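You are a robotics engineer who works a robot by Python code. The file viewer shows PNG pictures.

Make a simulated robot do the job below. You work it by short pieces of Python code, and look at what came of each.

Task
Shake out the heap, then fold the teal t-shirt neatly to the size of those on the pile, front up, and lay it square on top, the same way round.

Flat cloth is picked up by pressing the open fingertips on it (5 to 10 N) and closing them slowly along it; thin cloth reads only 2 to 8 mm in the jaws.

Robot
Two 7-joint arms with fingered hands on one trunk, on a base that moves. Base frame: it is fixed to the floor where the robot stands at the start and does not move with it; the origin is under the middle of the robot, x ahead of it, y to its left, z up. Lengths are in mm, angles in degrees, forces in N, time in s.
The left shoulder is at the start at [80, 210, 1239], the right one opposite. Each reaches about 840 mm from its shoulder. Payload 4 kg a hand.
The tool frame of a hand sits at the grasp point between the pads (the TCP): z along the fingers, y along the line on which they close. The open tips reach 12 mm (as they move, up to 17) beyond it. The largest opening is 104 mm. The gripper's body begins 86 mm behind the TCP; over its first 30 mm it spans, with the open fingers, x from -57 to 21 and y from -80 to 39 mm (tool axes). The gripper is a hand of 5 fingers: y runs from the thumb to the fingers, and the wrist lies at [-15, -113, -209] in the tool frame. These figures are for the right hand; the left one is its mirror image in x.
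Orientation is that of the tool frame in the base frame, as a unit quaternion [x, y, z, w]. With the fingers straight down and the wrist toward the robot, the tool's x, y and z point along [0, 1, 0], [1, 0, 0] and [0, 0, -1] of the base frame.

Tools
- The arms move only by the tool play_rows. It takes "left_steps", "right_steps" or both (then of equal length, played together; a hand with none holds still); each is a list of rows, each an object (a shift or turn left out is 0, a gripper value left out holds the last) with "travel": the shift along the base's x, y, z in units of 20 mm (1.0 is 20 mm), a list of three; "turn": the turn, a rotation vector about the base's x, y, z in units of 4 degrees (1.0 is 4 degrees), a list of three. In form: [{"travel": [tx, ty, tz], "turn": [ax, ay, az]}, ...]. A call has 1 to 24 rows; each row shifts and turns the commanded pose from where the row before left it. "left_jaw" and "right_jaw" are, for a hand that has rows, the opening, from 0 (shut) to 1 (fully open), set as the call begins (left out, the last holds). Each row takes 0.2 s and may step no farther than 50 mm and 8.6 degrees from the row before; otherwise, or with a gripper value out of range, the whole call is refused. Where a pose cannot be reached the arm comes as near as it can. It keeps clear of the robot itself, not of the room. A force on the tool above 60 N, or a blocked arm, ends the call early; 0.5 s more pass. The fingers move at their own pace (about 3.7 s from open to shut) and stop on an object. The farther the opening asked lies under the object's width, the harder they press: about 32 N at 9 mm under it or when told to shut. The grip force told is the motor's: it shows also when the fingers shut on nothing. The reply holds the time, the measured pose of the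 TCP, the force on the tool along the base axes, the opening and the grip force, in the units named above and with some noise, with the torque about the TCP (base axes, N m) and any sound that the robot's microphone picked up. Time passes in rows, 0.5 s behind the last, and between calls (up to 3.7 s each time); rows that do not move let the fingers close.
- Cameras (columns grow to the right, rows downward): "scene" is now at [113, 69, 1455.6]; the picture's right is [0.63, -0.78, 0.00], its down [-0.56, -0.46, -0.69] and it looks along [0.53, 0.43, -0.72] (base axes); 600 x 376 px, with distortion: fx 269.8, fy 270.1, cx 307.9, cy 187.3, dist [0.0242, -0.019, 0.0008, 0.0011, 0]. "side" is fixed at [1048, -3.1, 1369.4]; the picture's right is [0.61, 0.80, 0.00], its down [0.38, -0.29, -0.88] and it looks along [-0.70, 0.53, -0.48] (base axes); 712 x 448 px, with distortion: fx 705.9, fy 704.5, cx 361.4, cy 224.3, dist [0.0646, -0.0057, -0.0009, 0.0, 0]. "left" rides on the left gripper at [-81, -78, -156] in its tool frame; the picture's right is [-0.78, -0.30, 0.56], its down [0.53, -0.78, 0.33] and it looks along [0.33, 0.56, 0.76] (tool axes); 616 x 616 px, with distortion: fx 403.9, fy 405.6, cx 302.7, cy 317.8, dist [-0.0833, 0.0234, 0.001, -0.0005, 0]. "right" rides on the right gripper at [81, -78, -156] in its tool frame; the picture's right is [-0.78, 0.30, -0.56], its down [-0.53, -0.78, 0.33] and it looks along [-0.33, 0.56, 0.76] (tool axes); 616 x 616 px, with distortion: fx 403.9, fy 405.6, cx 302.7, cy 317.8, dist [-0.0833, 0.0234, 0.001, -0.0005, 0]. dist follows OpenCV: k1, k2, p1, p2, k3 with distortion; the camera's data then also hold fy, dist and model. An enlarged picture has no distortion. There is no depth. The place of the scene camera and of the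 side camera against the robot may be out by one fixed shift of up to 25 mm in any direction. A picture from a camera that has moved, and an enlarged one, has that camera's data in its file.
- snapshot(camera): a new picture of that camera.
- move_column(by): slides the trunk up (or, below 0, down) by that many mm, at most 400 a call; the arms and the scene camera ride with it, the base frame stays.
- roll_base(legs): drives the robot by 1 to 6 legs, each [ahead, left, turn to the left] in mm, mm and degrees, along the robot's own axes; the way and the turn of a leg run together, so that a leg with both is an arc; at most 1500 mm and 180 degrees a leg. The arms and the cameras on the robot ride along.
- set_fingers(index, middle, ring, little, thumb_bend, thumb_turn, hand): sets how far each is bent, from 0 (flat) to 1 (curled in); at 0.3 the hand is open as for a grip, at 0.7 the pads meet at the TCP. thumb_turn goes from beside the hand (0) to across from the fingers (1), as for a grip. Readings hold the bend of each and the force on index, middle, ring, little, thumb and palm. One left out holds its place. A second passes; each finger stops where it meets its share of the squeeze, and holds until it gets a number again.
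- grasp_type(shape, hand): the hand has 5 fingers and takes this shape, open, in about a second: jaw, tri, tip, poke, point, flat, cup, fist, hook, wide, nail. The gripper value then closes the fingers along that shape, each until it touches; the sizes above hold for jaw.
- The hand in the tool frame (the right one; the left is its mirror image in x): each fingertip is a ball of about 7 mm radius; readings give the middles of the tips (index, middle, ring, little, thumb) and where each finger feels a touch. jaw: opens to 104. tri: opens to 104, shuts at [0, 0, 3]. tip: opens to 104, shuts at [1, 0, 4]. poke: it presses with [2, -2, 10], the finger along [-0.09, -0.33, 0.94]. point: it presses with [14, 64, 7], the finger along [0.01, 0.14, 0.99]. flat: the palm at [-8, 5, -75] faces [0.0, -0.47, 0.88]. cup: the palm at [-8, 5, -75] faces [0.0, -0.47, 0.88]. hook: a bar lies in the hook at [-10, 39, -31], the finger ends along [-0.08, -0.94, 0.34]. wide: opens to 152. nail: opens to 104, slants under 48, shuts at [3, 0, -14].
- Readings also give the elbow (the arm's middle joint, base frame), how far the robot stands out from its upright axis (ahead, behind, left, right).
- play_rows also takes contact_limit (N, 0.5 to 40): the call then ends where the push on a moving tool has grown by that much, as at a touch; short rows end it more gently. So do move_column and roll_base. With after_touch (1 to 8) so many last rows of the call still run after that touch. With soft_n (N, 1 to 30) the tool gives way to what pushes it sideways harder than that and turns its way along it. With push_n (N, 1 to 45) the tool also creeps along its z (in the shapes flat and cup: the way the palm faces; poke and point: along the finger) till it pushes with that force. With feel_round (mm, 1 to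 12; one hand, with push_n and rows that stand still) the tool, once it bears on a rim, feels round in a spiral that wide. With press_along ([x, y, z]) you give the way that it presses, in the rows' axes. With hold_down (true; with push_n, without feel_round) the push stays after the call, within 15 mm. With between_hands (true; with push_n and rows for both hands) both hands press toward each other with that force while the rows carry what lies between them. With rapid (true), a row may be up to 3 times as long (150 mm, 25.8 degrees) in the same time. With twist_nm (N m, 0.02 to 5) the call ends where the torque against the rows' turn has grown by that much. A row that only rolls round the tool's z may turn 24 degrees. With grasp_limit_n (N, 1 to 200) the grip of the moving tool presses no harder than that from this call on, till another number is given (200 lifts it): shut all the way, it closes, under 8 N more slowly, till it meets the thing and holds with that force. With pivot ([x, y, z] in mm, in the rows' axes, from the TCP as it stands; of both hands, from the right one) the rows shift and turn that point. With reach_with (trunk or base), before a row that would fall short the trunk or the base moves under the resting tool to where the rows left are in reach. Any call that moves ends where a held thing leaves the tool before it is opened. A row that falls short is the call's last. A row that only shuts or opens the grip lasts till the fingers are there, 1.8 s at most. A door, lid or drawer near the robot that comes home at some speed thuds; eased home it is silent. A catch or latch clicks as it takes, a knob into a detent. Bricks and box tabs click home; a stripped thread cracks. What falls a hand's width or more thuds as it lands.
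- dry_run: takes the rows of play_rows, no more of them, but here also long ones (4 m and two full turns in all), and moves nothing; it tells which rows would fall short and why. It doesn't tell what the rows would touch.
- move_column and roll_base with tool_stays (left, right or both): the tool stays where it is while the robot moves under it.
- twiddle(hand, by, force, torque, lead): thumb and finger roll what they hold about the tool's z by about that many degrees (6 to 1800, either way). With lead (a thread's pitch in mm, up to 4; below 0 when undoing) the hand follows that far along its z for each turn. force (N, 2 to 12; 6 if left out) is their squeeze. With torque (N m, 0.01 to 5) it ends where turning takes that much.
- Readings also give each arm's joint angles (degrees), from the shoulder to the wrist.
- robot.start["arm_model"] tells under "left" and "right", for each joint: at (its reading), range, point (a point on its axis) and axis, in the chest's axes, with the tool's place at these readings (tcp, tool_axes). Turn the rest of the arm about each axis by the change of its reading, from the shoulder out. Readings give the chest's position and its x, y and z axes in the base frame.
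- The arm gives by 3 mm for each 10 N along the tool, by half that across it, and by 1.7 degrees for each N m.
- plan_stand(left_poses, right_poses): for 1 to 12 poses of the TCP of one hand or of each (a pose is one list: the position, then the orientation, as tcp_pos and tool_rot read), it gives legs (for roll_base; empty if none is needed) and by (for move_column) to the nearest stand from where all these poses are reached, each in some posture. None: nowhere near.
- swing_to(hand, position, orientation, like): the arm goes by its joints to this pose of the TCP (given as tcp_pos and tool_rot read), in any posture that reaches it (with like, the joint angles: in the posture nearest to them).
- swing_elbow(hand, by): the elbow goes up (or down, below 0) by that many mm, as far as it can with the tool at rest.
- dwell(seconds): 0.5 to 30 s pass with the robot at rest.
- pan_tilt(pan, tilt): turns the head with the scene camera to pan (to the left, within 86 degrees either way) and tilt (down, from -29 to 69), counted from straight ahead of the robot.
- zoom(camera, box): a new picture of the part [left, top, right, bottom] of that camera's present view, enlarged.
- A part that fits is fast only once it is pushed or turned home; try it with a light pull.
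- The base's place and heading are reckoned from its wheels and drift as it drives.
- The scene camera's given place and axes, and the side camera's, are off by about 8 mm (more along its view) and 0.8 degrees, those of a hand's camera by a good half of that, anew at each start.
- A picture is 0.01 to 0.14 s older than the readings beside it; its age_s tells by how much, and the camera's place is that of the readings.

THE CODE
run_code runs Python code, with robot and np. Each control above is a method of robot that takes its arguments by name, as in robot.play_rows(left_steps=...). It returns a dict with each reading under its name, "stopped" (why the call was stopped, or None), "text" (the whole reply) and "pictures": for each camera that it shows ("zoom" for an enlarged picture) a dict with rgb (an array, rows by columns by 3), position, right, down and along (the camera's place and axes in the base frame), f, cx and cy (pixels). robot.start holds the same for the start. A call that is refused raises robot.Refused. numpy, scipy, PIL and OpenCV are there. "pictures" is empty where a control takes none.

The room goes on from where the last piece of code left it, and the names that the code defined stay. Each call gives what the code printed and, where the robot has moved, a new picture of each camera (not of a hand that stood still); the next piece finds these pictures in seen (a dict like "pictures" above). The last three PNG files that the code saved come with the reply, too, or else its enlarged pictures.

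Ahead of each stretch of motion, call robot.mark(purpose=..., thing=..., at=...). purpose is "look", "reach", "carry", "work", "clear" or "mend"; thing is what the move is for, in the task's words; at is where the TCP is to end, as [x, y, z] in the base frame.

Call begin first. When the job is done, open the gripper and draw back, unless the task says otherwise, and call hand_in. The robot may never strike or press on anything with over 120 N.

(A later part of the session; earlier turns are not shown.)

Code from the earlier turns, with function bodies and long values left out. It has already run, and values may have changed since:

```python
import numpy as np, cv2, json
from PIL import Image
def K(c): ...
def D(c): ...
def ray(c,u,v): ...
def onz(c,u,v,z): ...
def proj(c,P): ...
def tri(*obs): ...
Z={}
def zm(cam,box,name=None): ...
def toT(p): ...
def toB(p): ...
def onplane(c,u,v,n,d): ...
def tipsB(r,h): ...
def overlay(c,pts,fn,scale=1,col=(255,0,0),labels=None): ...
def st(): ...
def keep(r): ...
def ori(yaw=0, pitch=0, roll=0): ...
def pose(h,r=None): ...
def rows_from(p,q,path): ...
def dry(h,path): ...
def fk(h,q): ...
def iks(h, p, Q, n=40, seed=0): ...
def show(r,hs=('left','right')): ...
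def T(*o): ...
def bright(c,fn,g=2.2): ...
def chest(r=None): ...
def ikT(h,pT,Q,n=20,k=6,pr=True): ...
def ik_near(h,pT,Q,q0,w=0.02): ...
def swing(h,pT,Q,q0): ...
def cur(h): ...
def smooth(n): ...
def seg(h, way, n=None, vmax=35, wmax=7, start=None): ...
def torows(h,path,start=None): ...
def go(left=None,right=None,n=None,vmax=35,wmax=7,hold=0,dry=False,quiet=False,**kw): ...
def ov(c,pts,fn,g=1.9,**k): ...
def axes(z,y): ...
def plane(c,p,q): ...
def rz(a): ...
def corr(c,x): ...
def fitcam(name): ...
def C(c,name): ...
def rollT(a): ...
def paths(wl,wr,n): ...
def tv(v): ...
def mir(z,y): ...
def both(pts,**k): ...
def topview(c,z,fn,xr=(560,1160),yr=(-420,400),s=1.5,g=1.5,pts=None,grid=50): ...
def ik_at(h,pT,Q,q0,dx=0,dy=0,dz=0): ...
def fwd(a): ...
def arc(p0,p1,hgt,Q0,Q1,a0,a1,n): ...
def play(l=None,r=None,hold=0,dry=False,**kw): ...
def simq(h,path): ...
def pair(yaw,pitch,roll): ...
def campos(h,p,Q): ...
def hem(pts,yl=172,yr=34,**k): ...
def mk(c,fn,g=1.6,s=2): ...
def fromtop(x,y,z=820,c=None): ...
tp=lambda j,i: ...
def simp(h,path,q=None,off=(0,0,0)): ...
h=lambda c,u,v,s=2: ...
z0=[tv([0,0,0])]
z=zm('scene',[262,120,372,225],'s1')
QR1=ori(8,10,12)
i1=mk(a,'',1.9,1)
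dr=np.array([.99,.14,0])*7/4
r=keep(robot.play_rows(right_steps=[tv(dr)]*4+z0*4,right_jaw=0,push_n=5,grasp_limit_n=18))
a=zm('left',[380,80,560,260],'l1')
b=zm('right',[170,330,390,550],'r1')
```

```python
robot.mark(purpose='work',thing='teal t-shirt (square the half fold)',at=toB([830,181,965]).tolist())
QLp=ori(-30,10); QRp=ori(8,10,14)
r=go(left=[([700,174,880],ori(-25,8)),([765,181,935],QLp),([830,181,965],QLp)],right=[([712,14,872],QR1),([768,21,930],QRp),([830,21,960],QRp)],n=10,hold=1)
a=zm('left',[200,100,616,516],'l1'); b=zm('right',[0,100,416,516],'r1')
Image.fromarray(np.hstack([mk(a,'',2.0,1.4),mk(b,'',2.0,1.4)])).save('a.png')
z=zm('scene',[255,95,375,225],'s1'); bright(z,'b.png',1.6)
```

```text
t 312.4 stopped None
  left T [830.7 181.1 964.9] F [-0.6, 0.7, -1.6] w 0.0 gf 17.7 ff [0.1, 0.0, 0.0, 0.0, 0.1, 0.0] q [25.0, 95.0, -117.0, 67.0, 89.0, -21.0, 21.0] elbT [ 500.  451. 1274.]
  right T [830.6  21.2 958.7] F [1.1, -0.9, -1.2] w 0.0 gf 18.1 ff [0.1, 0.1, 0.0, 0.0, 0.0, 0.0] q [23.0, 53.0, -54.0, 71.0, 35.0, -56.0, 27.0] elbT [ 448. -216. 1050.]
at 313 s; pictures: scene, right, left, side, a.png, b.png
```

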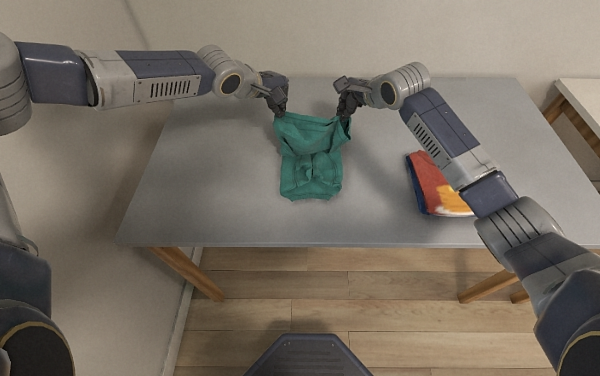

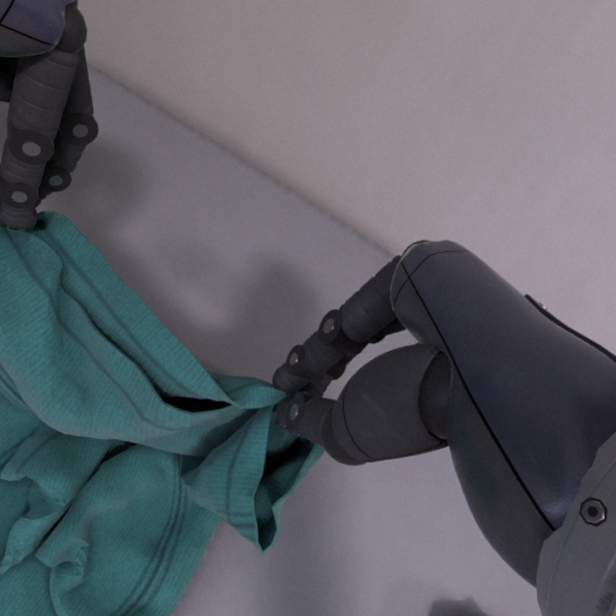

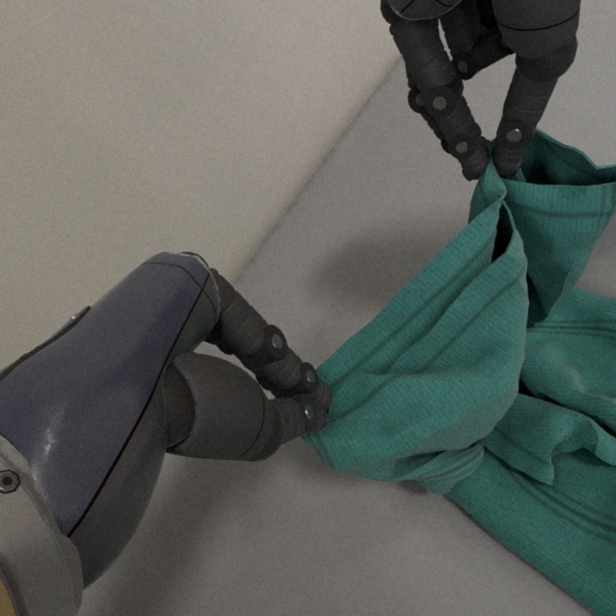

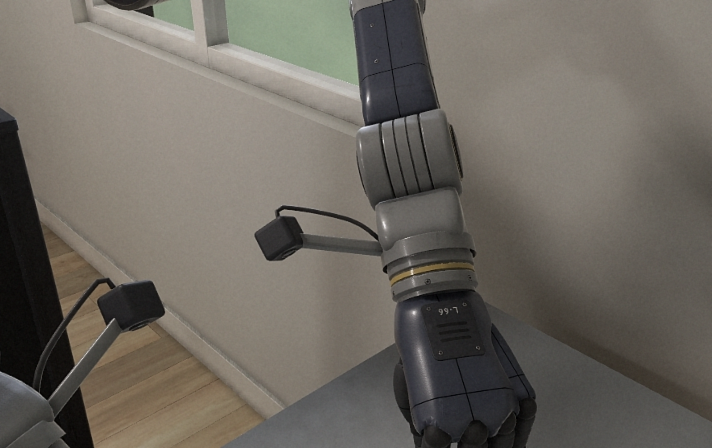

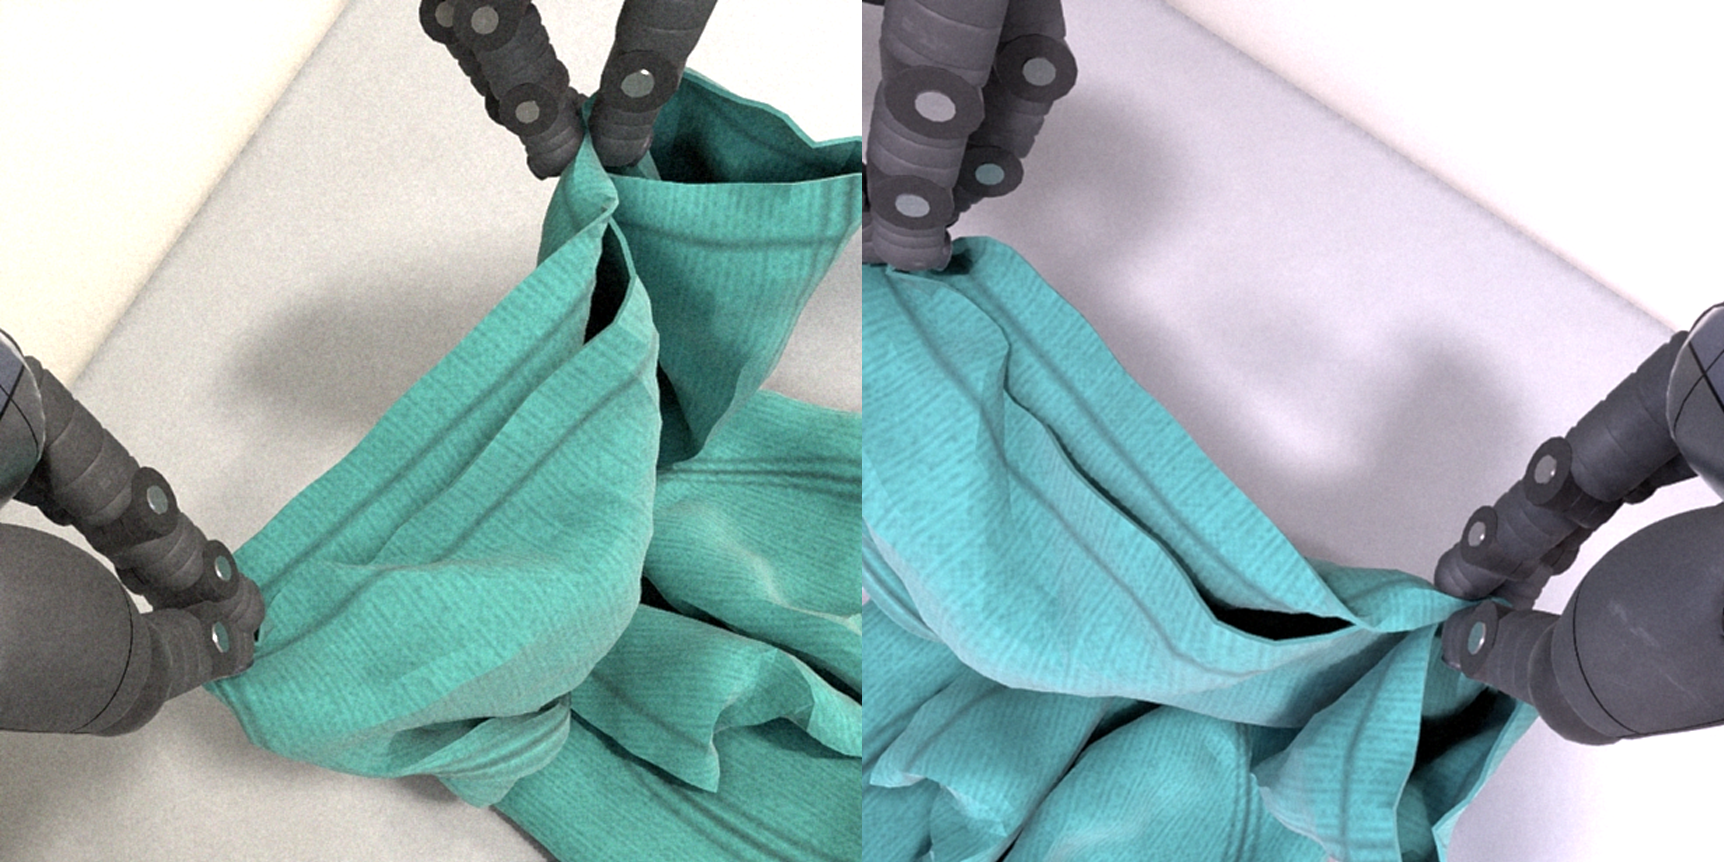

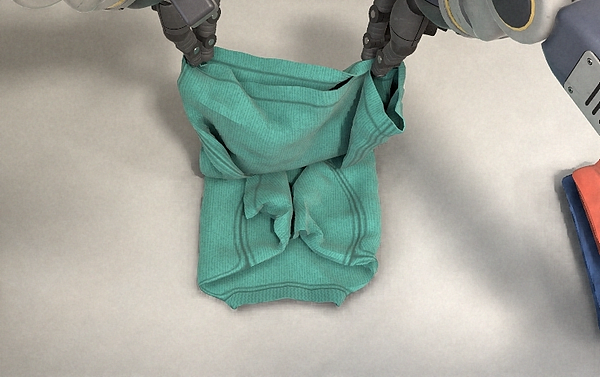

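```python
z=zm('scene',[262,100,362,210],'s1'); s1=C(z,'scene'); Image.fromarray(mk(z,'',1.7,2.6)).save('a.png')
b=zm('right',[0,180,436,616],'r1'); Image.fromarray(mk(b,'',2.0,2)).save('b.png')
topview(s1,810,'c.png',xr=(620,900),yr=(-40,230),s=3.5,g=1.6,grid=25); print(z['rgb'].shape)
```

```text
(377, 600, 3)
at 313 s; pictures: a.png, b.png, c.png
```

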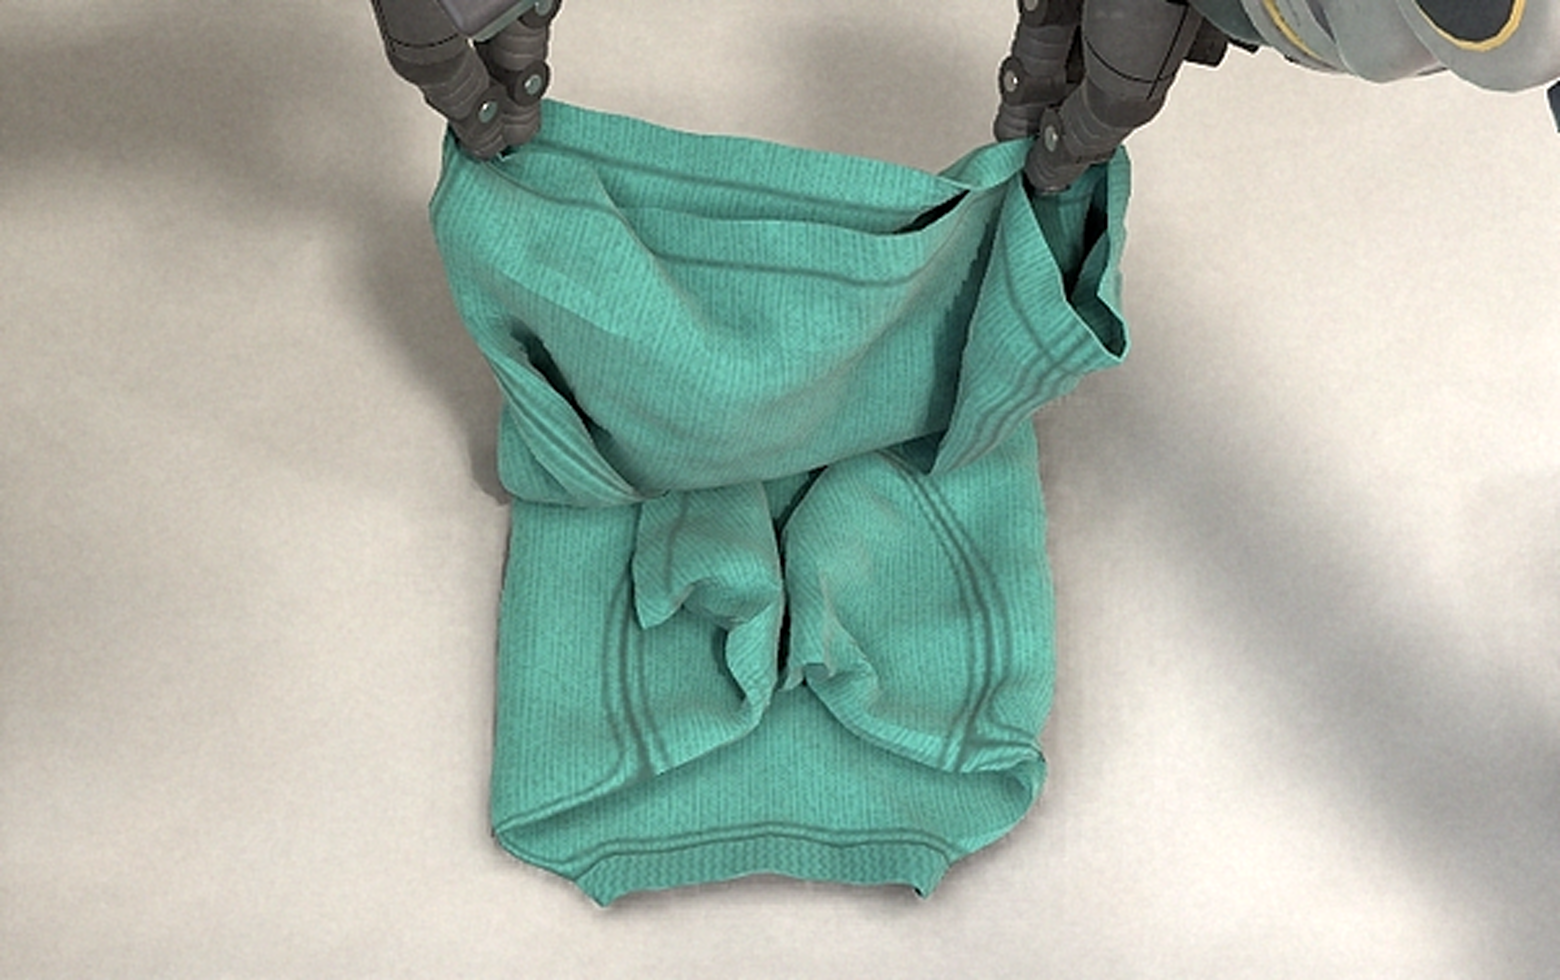

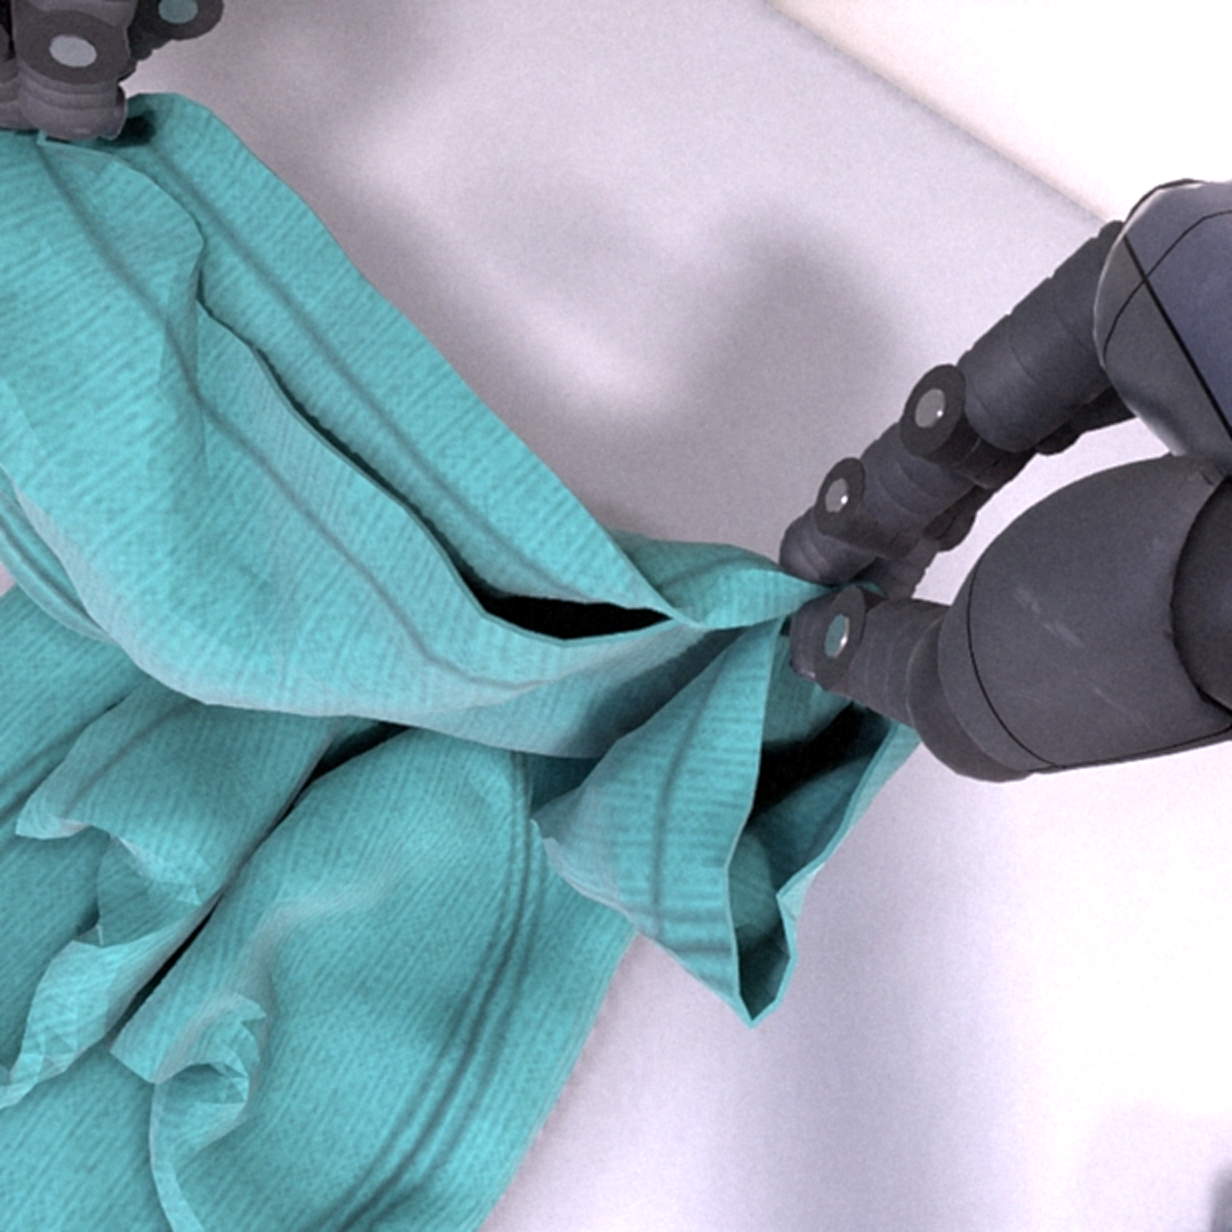

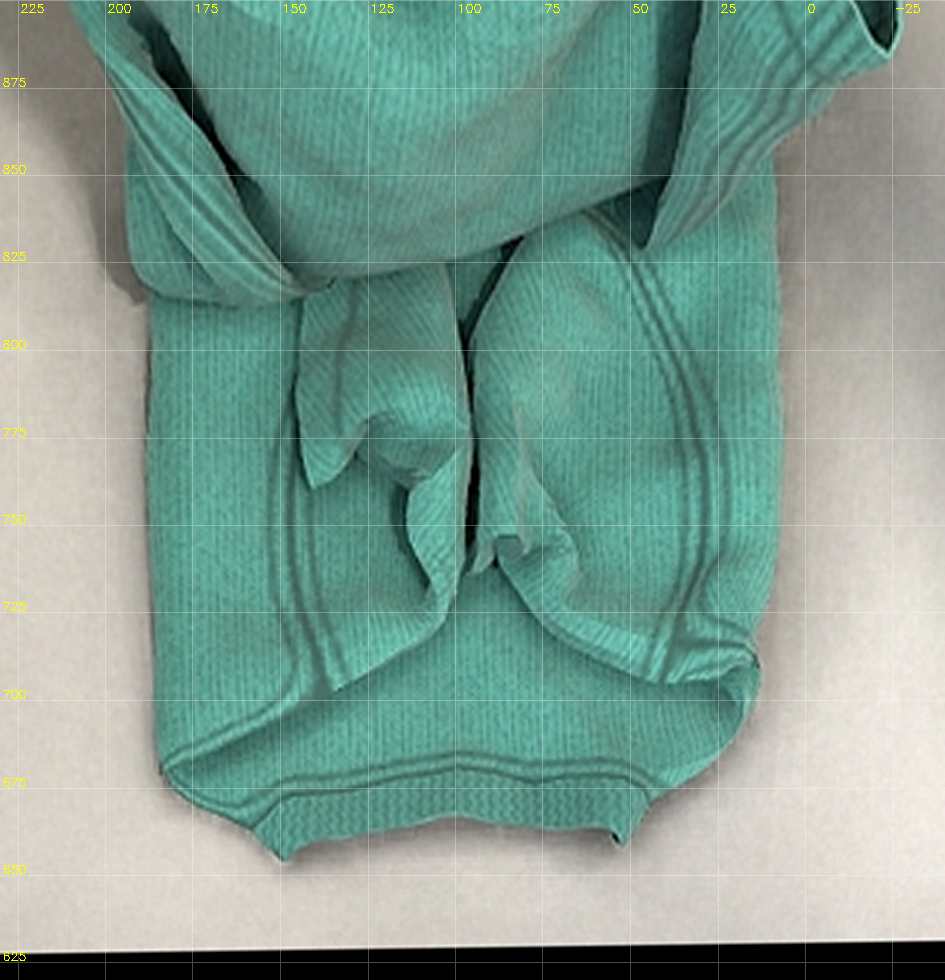

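```python
b=Z['r1']
print('flap tip',T((s1,1120/2.6,360/2.6),(b,752/2,1022/2)))
print('flap kink',T((s1,1100/2.6,295/2.6),(b,785/2,900/2)))
print('flap low',T((s1,933/2.6,472/2.6),(b,537/2,822/2)))
print('front hem twist',T((s1,968/2.6,187/2.6),(b,675/2,612/2)))
print('sleeve tip L',T((s1,643/2.6,627/2.6),(b,17/2,832/2)))
print('sleeve R',T((s1,818/2.6,572/2.6),(b,265/2,1012/2)))
QLt=ori(-32,18); QRt=ori(8,18,14)
go(left=[([850,181,990],QLt),([875,181,995],QLt)],right=[([850,21,982],QRt),([875,21,987],QRt)],n=4,dry=True)
```

```text
flap tip ([770.9, -0.4, 923.7], [0.2, 0.2])
flap kink ([786.1, 5.3, 934.8], [0.1, 0.1])
flap low ([810.1, 45.9, 831.6], [0.2, 0.2])
front hem twist ([809.4, 44.9, 954.3], [0.8, 0.8])
sleeve tip L ([758.8, 141.4, 813.2], [0.9, 0.9])
sleeve R ([750.4, 78.2, 849.4], [6.8, 6.8])
['every row is in reach']
at 313 s; pictures: scene, side
```

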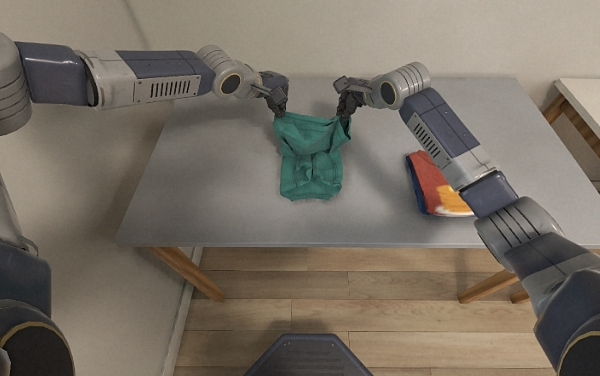

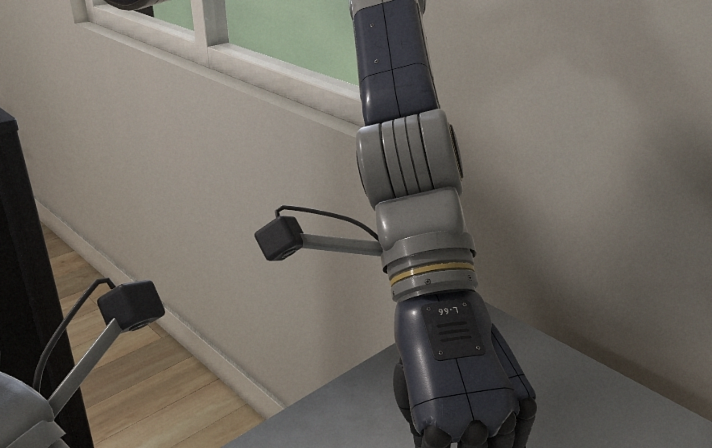

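```python
robot.mark(purpose='work',thing='teal t-shirt (square the half fold)',at=toB([885,198,1000]).tolist())
r=go(left=[([852,190,995],QLt),([885,198,1000],QLt)],right=[([850,30,980],QRt),([882,40,986],QRt)],n=5,hold=1)
z=zm('scene',[250,85,370,215],'s1'); s1=C(z,'scene'); Image.fromarray(mk(z,'',1.7,2.4)).save('a.png')
topview(s1,810,'c.png',xr=(620,960),yr=(-40,250),s=3,g=1.6,grid=25)
```

```text
t 314.1 stopped None
  left T [ 883.7  198.5 1000. ] F [-2.8, -0.5, -2.0] w 0.0 gf 18.0 ff [0.0, 0.0, 0.1, 0.1, 0.0, 0.1] q [27.0, 87.0, -102.0, 56.0, 101.0, -24.0, -8.0] elbT [ 495.  463. 1230.]
  right T [881.5  39.8 987.2] F [0.6, -0.9, 0.7] w 0.0 gf 17.8 ff [0.0, 0.0, 0.1, 0.0, 0.0, 0.2] q [17.0, 57.0, -51.0, 62.0, 35.0, -46.0, 25.0] elbT [ 470. -198. 1067.]
at 315 s; pictures: scene, right, left, side, a.png, c.png
```

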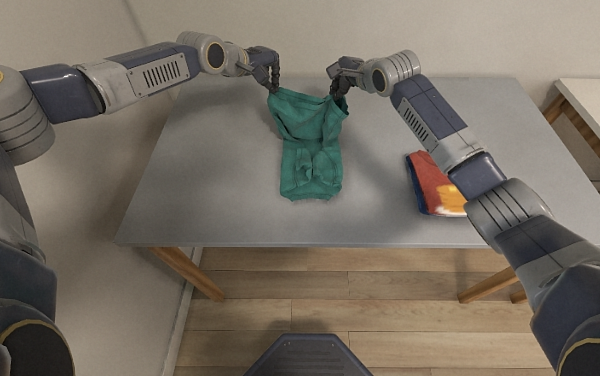

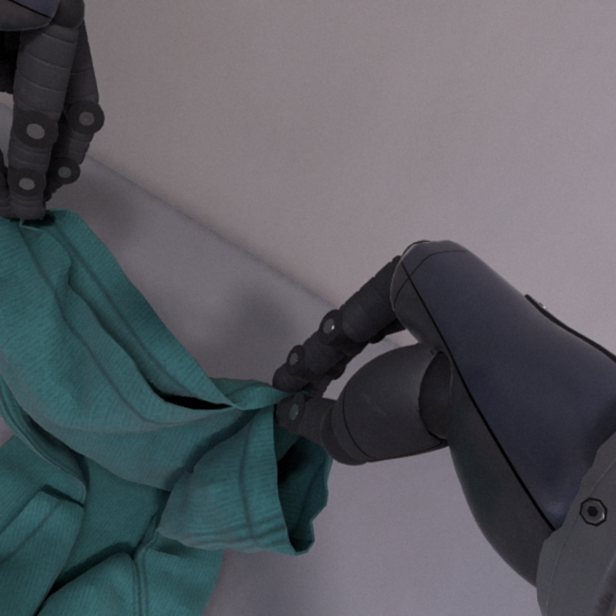

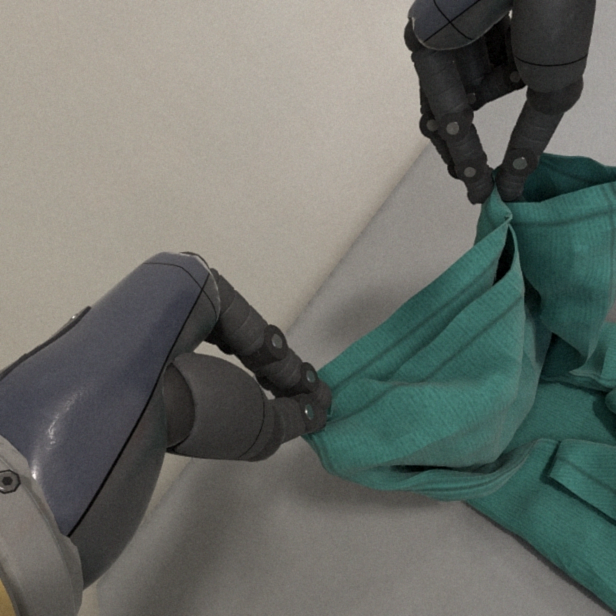

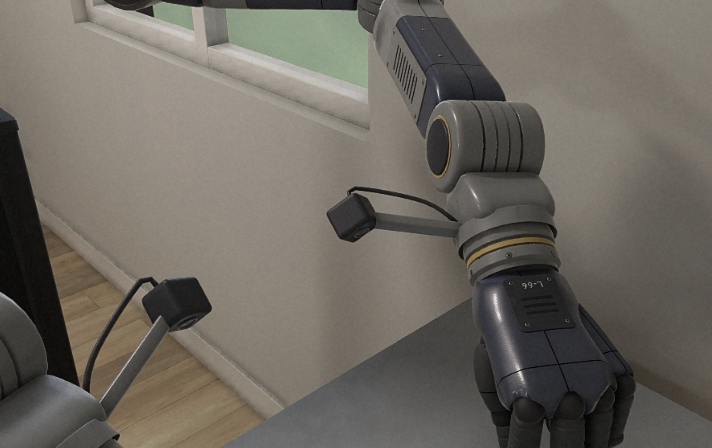

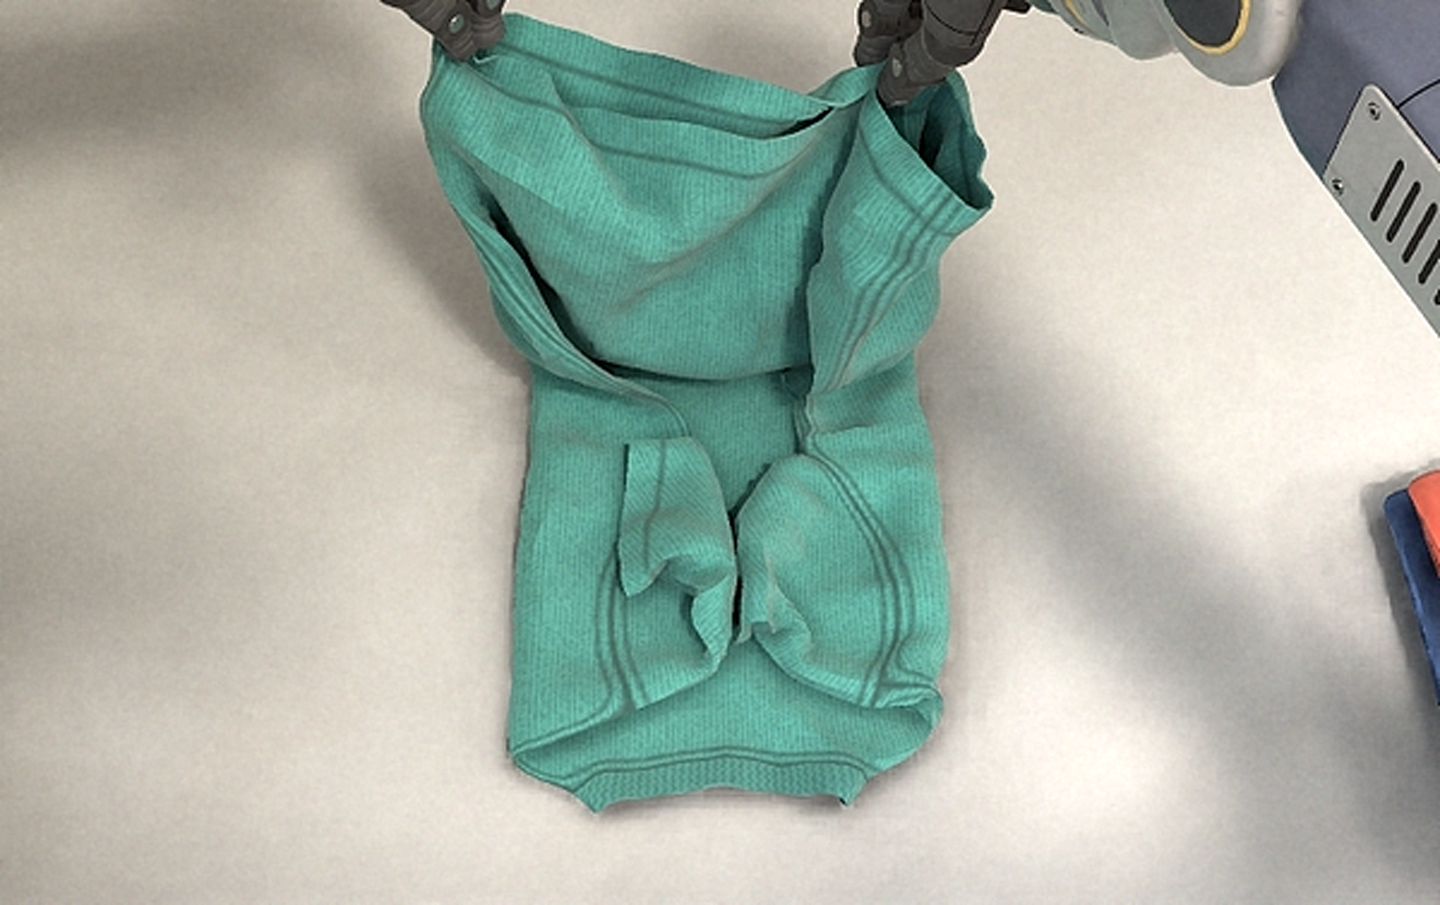

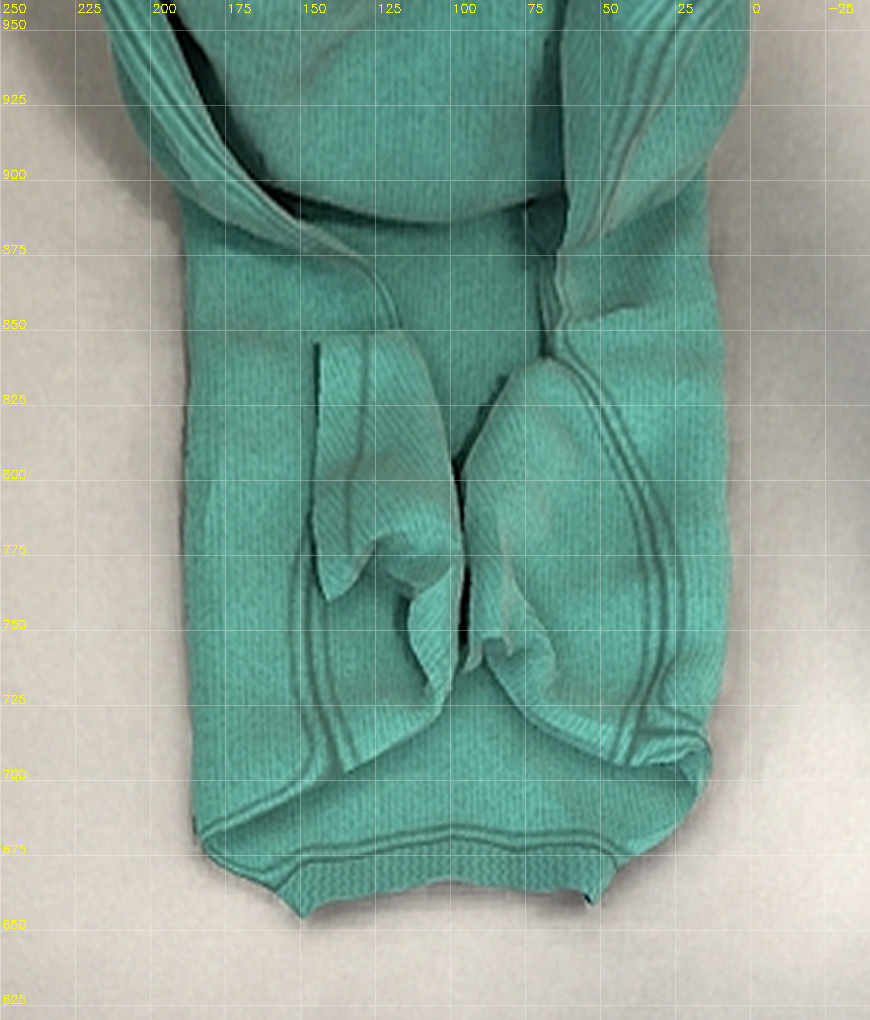

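```python
L=[([815,195,985],ori(-32,20)),([760,191,952],ori(-32,25)),([720,186,905],ori(-32,30)),([708,182,872],ori(-32,33))]
Rr=[([818,48,975],ori(8,20,18)),([767,62,945],ori(8,25,24)),([728,72,900],ori(8,30,30)),([714,68,872],ori(8,33,32))]
for l,r_ in zip(L,Rr): print(campos('left',*l).round(),campos('right',*r_).round())
go(left=L,right=Rr,n=12,dry=True)
robot.mark(purpose='work',thing='teal t-shirt (half fold)',at=toB([704,178,836]).tolist())
r=go(left=L,right=Rr,n=12,hold=1)
a=zm('left',[220,80,616,476],'l1'); b=zm('right',[0,120,416,536],'r1')
Image.fromarray(np.hstack([mk(a,'',2.0,1.4),mk(b,'',2.0,1.4)])).save('a.png')
z=zm('scene',[255,115,370,220],'s1'); Image.fromarray(mk(z,'',1.7,2)).save('b.png')
```

```text
[ 665.  193. 1105.] [ 683.   58. 1111.]
[ 601.  195. 1060.] [ 622.   52. 1071.]
[ 554.  194. 1001.] [ 575.   43. 1013.]
[538. 193. 960.] [557.  32. 976.]
['every row is in reach']
t 317.5 stopped None
  left T [708.1 181.2 871.8] F [-1.2, -0.1, -0.4] w 0.0 gf 17.6 ff [0.1, 0.0, 0.1, 0.0, 0.0, 0.0] q [63.0, 43.0, -106.0, 91.0, 8.0, -12.0, 36.0] elbT [ 314.  503. 1024.]
  right T [713.5  68.  870.8] F [-0.6, -1.5, 0.5] w 0.0 gf 18.1 ff [0.1, 0.0, 0.1, 0.1, 0.1, 0.1] q [61.0, 24.0, -92.0, 84.0, 60.0, -9.0, -10.0] elbT [ 282. -231.  967.]
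at 318 s; pictures: scene, right, left, side, a.png, b.png
```

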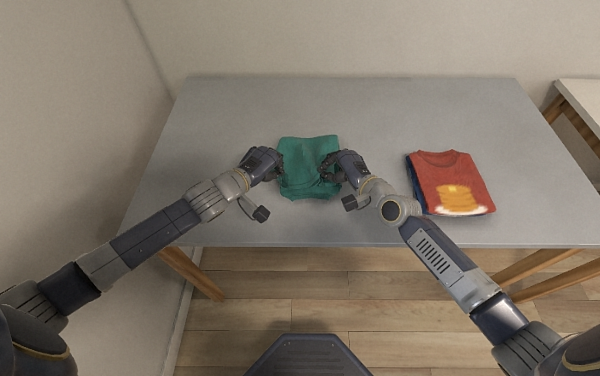

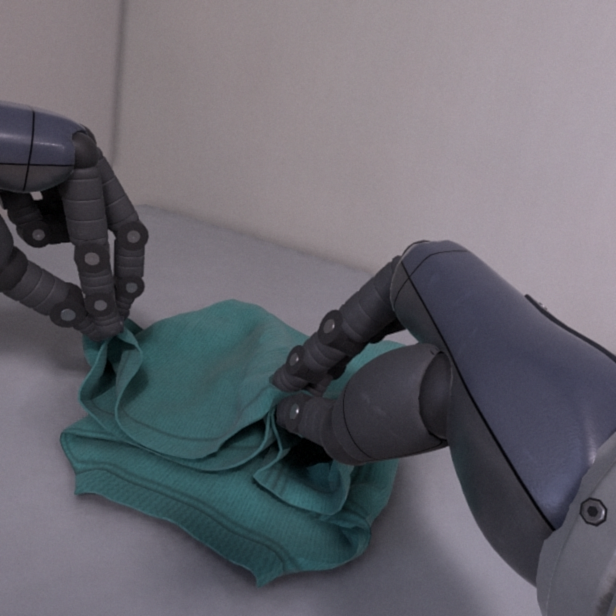

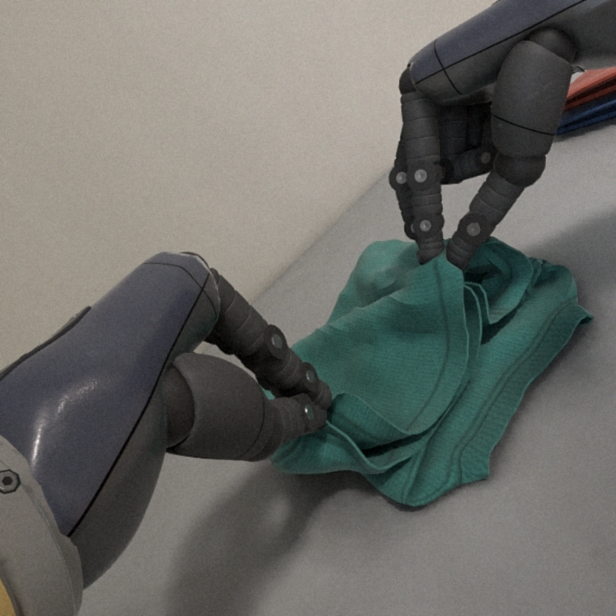

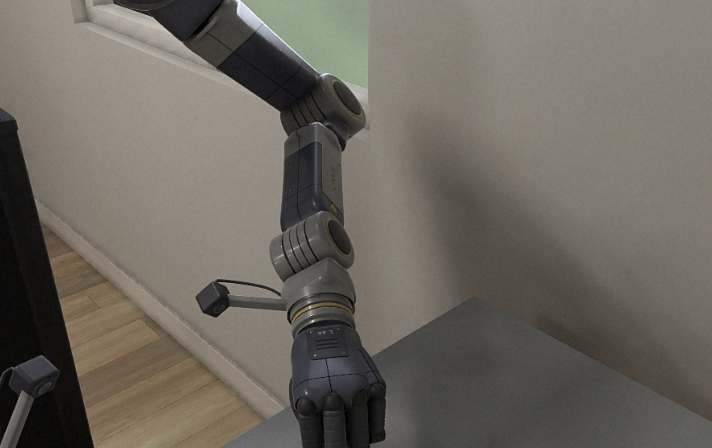

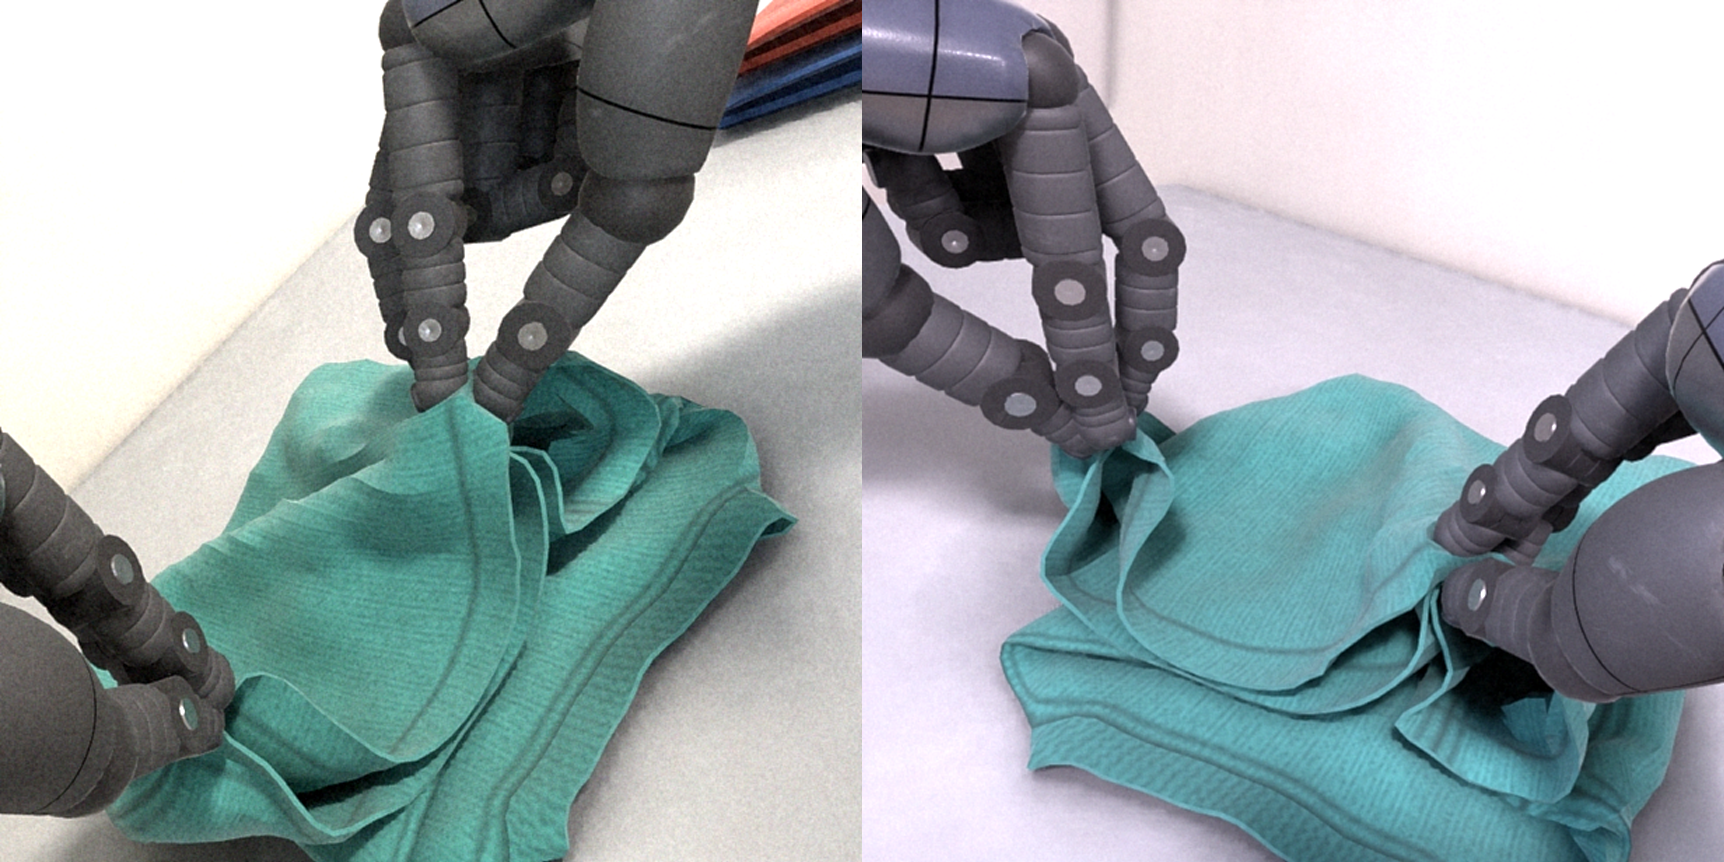

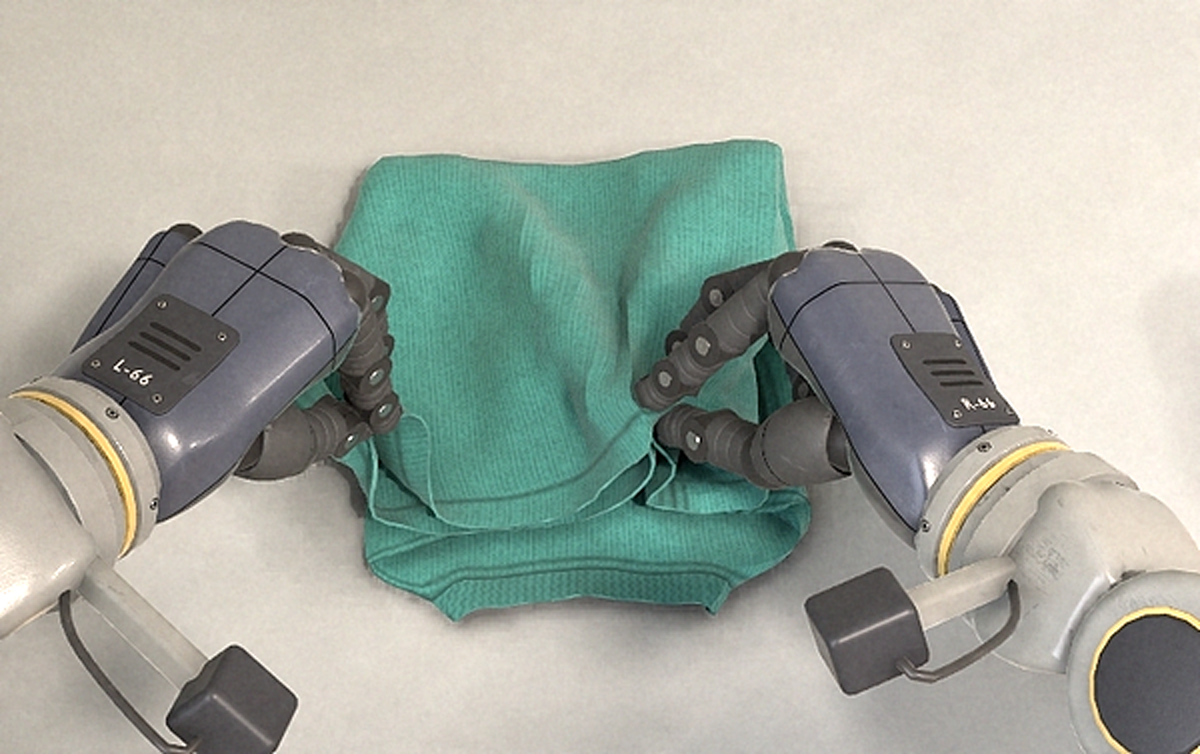

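```python
r=go(left=[([706,176,853],ori(-32,35)),([705,173,835],ori(-32,36))],right=[([709,57,853],ori(8,35,30)),([705,44,837],ori(8,36,28))],n=5,hold=1)
a=zm('left',[220,80,616,476],'l1'); b=zm('right',[0,120,416,536],'r1')
Image.fromarray(np.hstack([mk(a,'',2.0,1.4),mk(b,'',2.0,1.4)])).save('a.png')
z=zm('scene',[255,115,370,220],'s1'); topview(C(z,'scene'),825,'c.png',xr=(620,930),yr=(-40,250),s=3,g=1.6,grid=25)
```

```text
t 319.2 stopped None
  left T [704.6 173.  835.6] F [-0.3, 0.6, -0.4] w 0.0 gf 18.4 ff [0.0, 0.0, 0.0, 0.0, 0.2, 0.0] q [66.0, 34.0, -106.0, 84.0, 2.0, -4.0, 32.0] elbT [289. 474. 995.]
  right T [705.2  43.5 836.7] F [0.8, 0.2, 0.9] w 0.0 gf 17.5 ff [0.0, 0.0, 0.1, 0.1, 0.0, 0.0] q [66.0, 31.0, -107.0, 80.0, 64.0, 6.0, -10.0] elbT [ 287. -265.  986.]
at 322 s; pictures: scene, right, left, side, a.png, c.png
```

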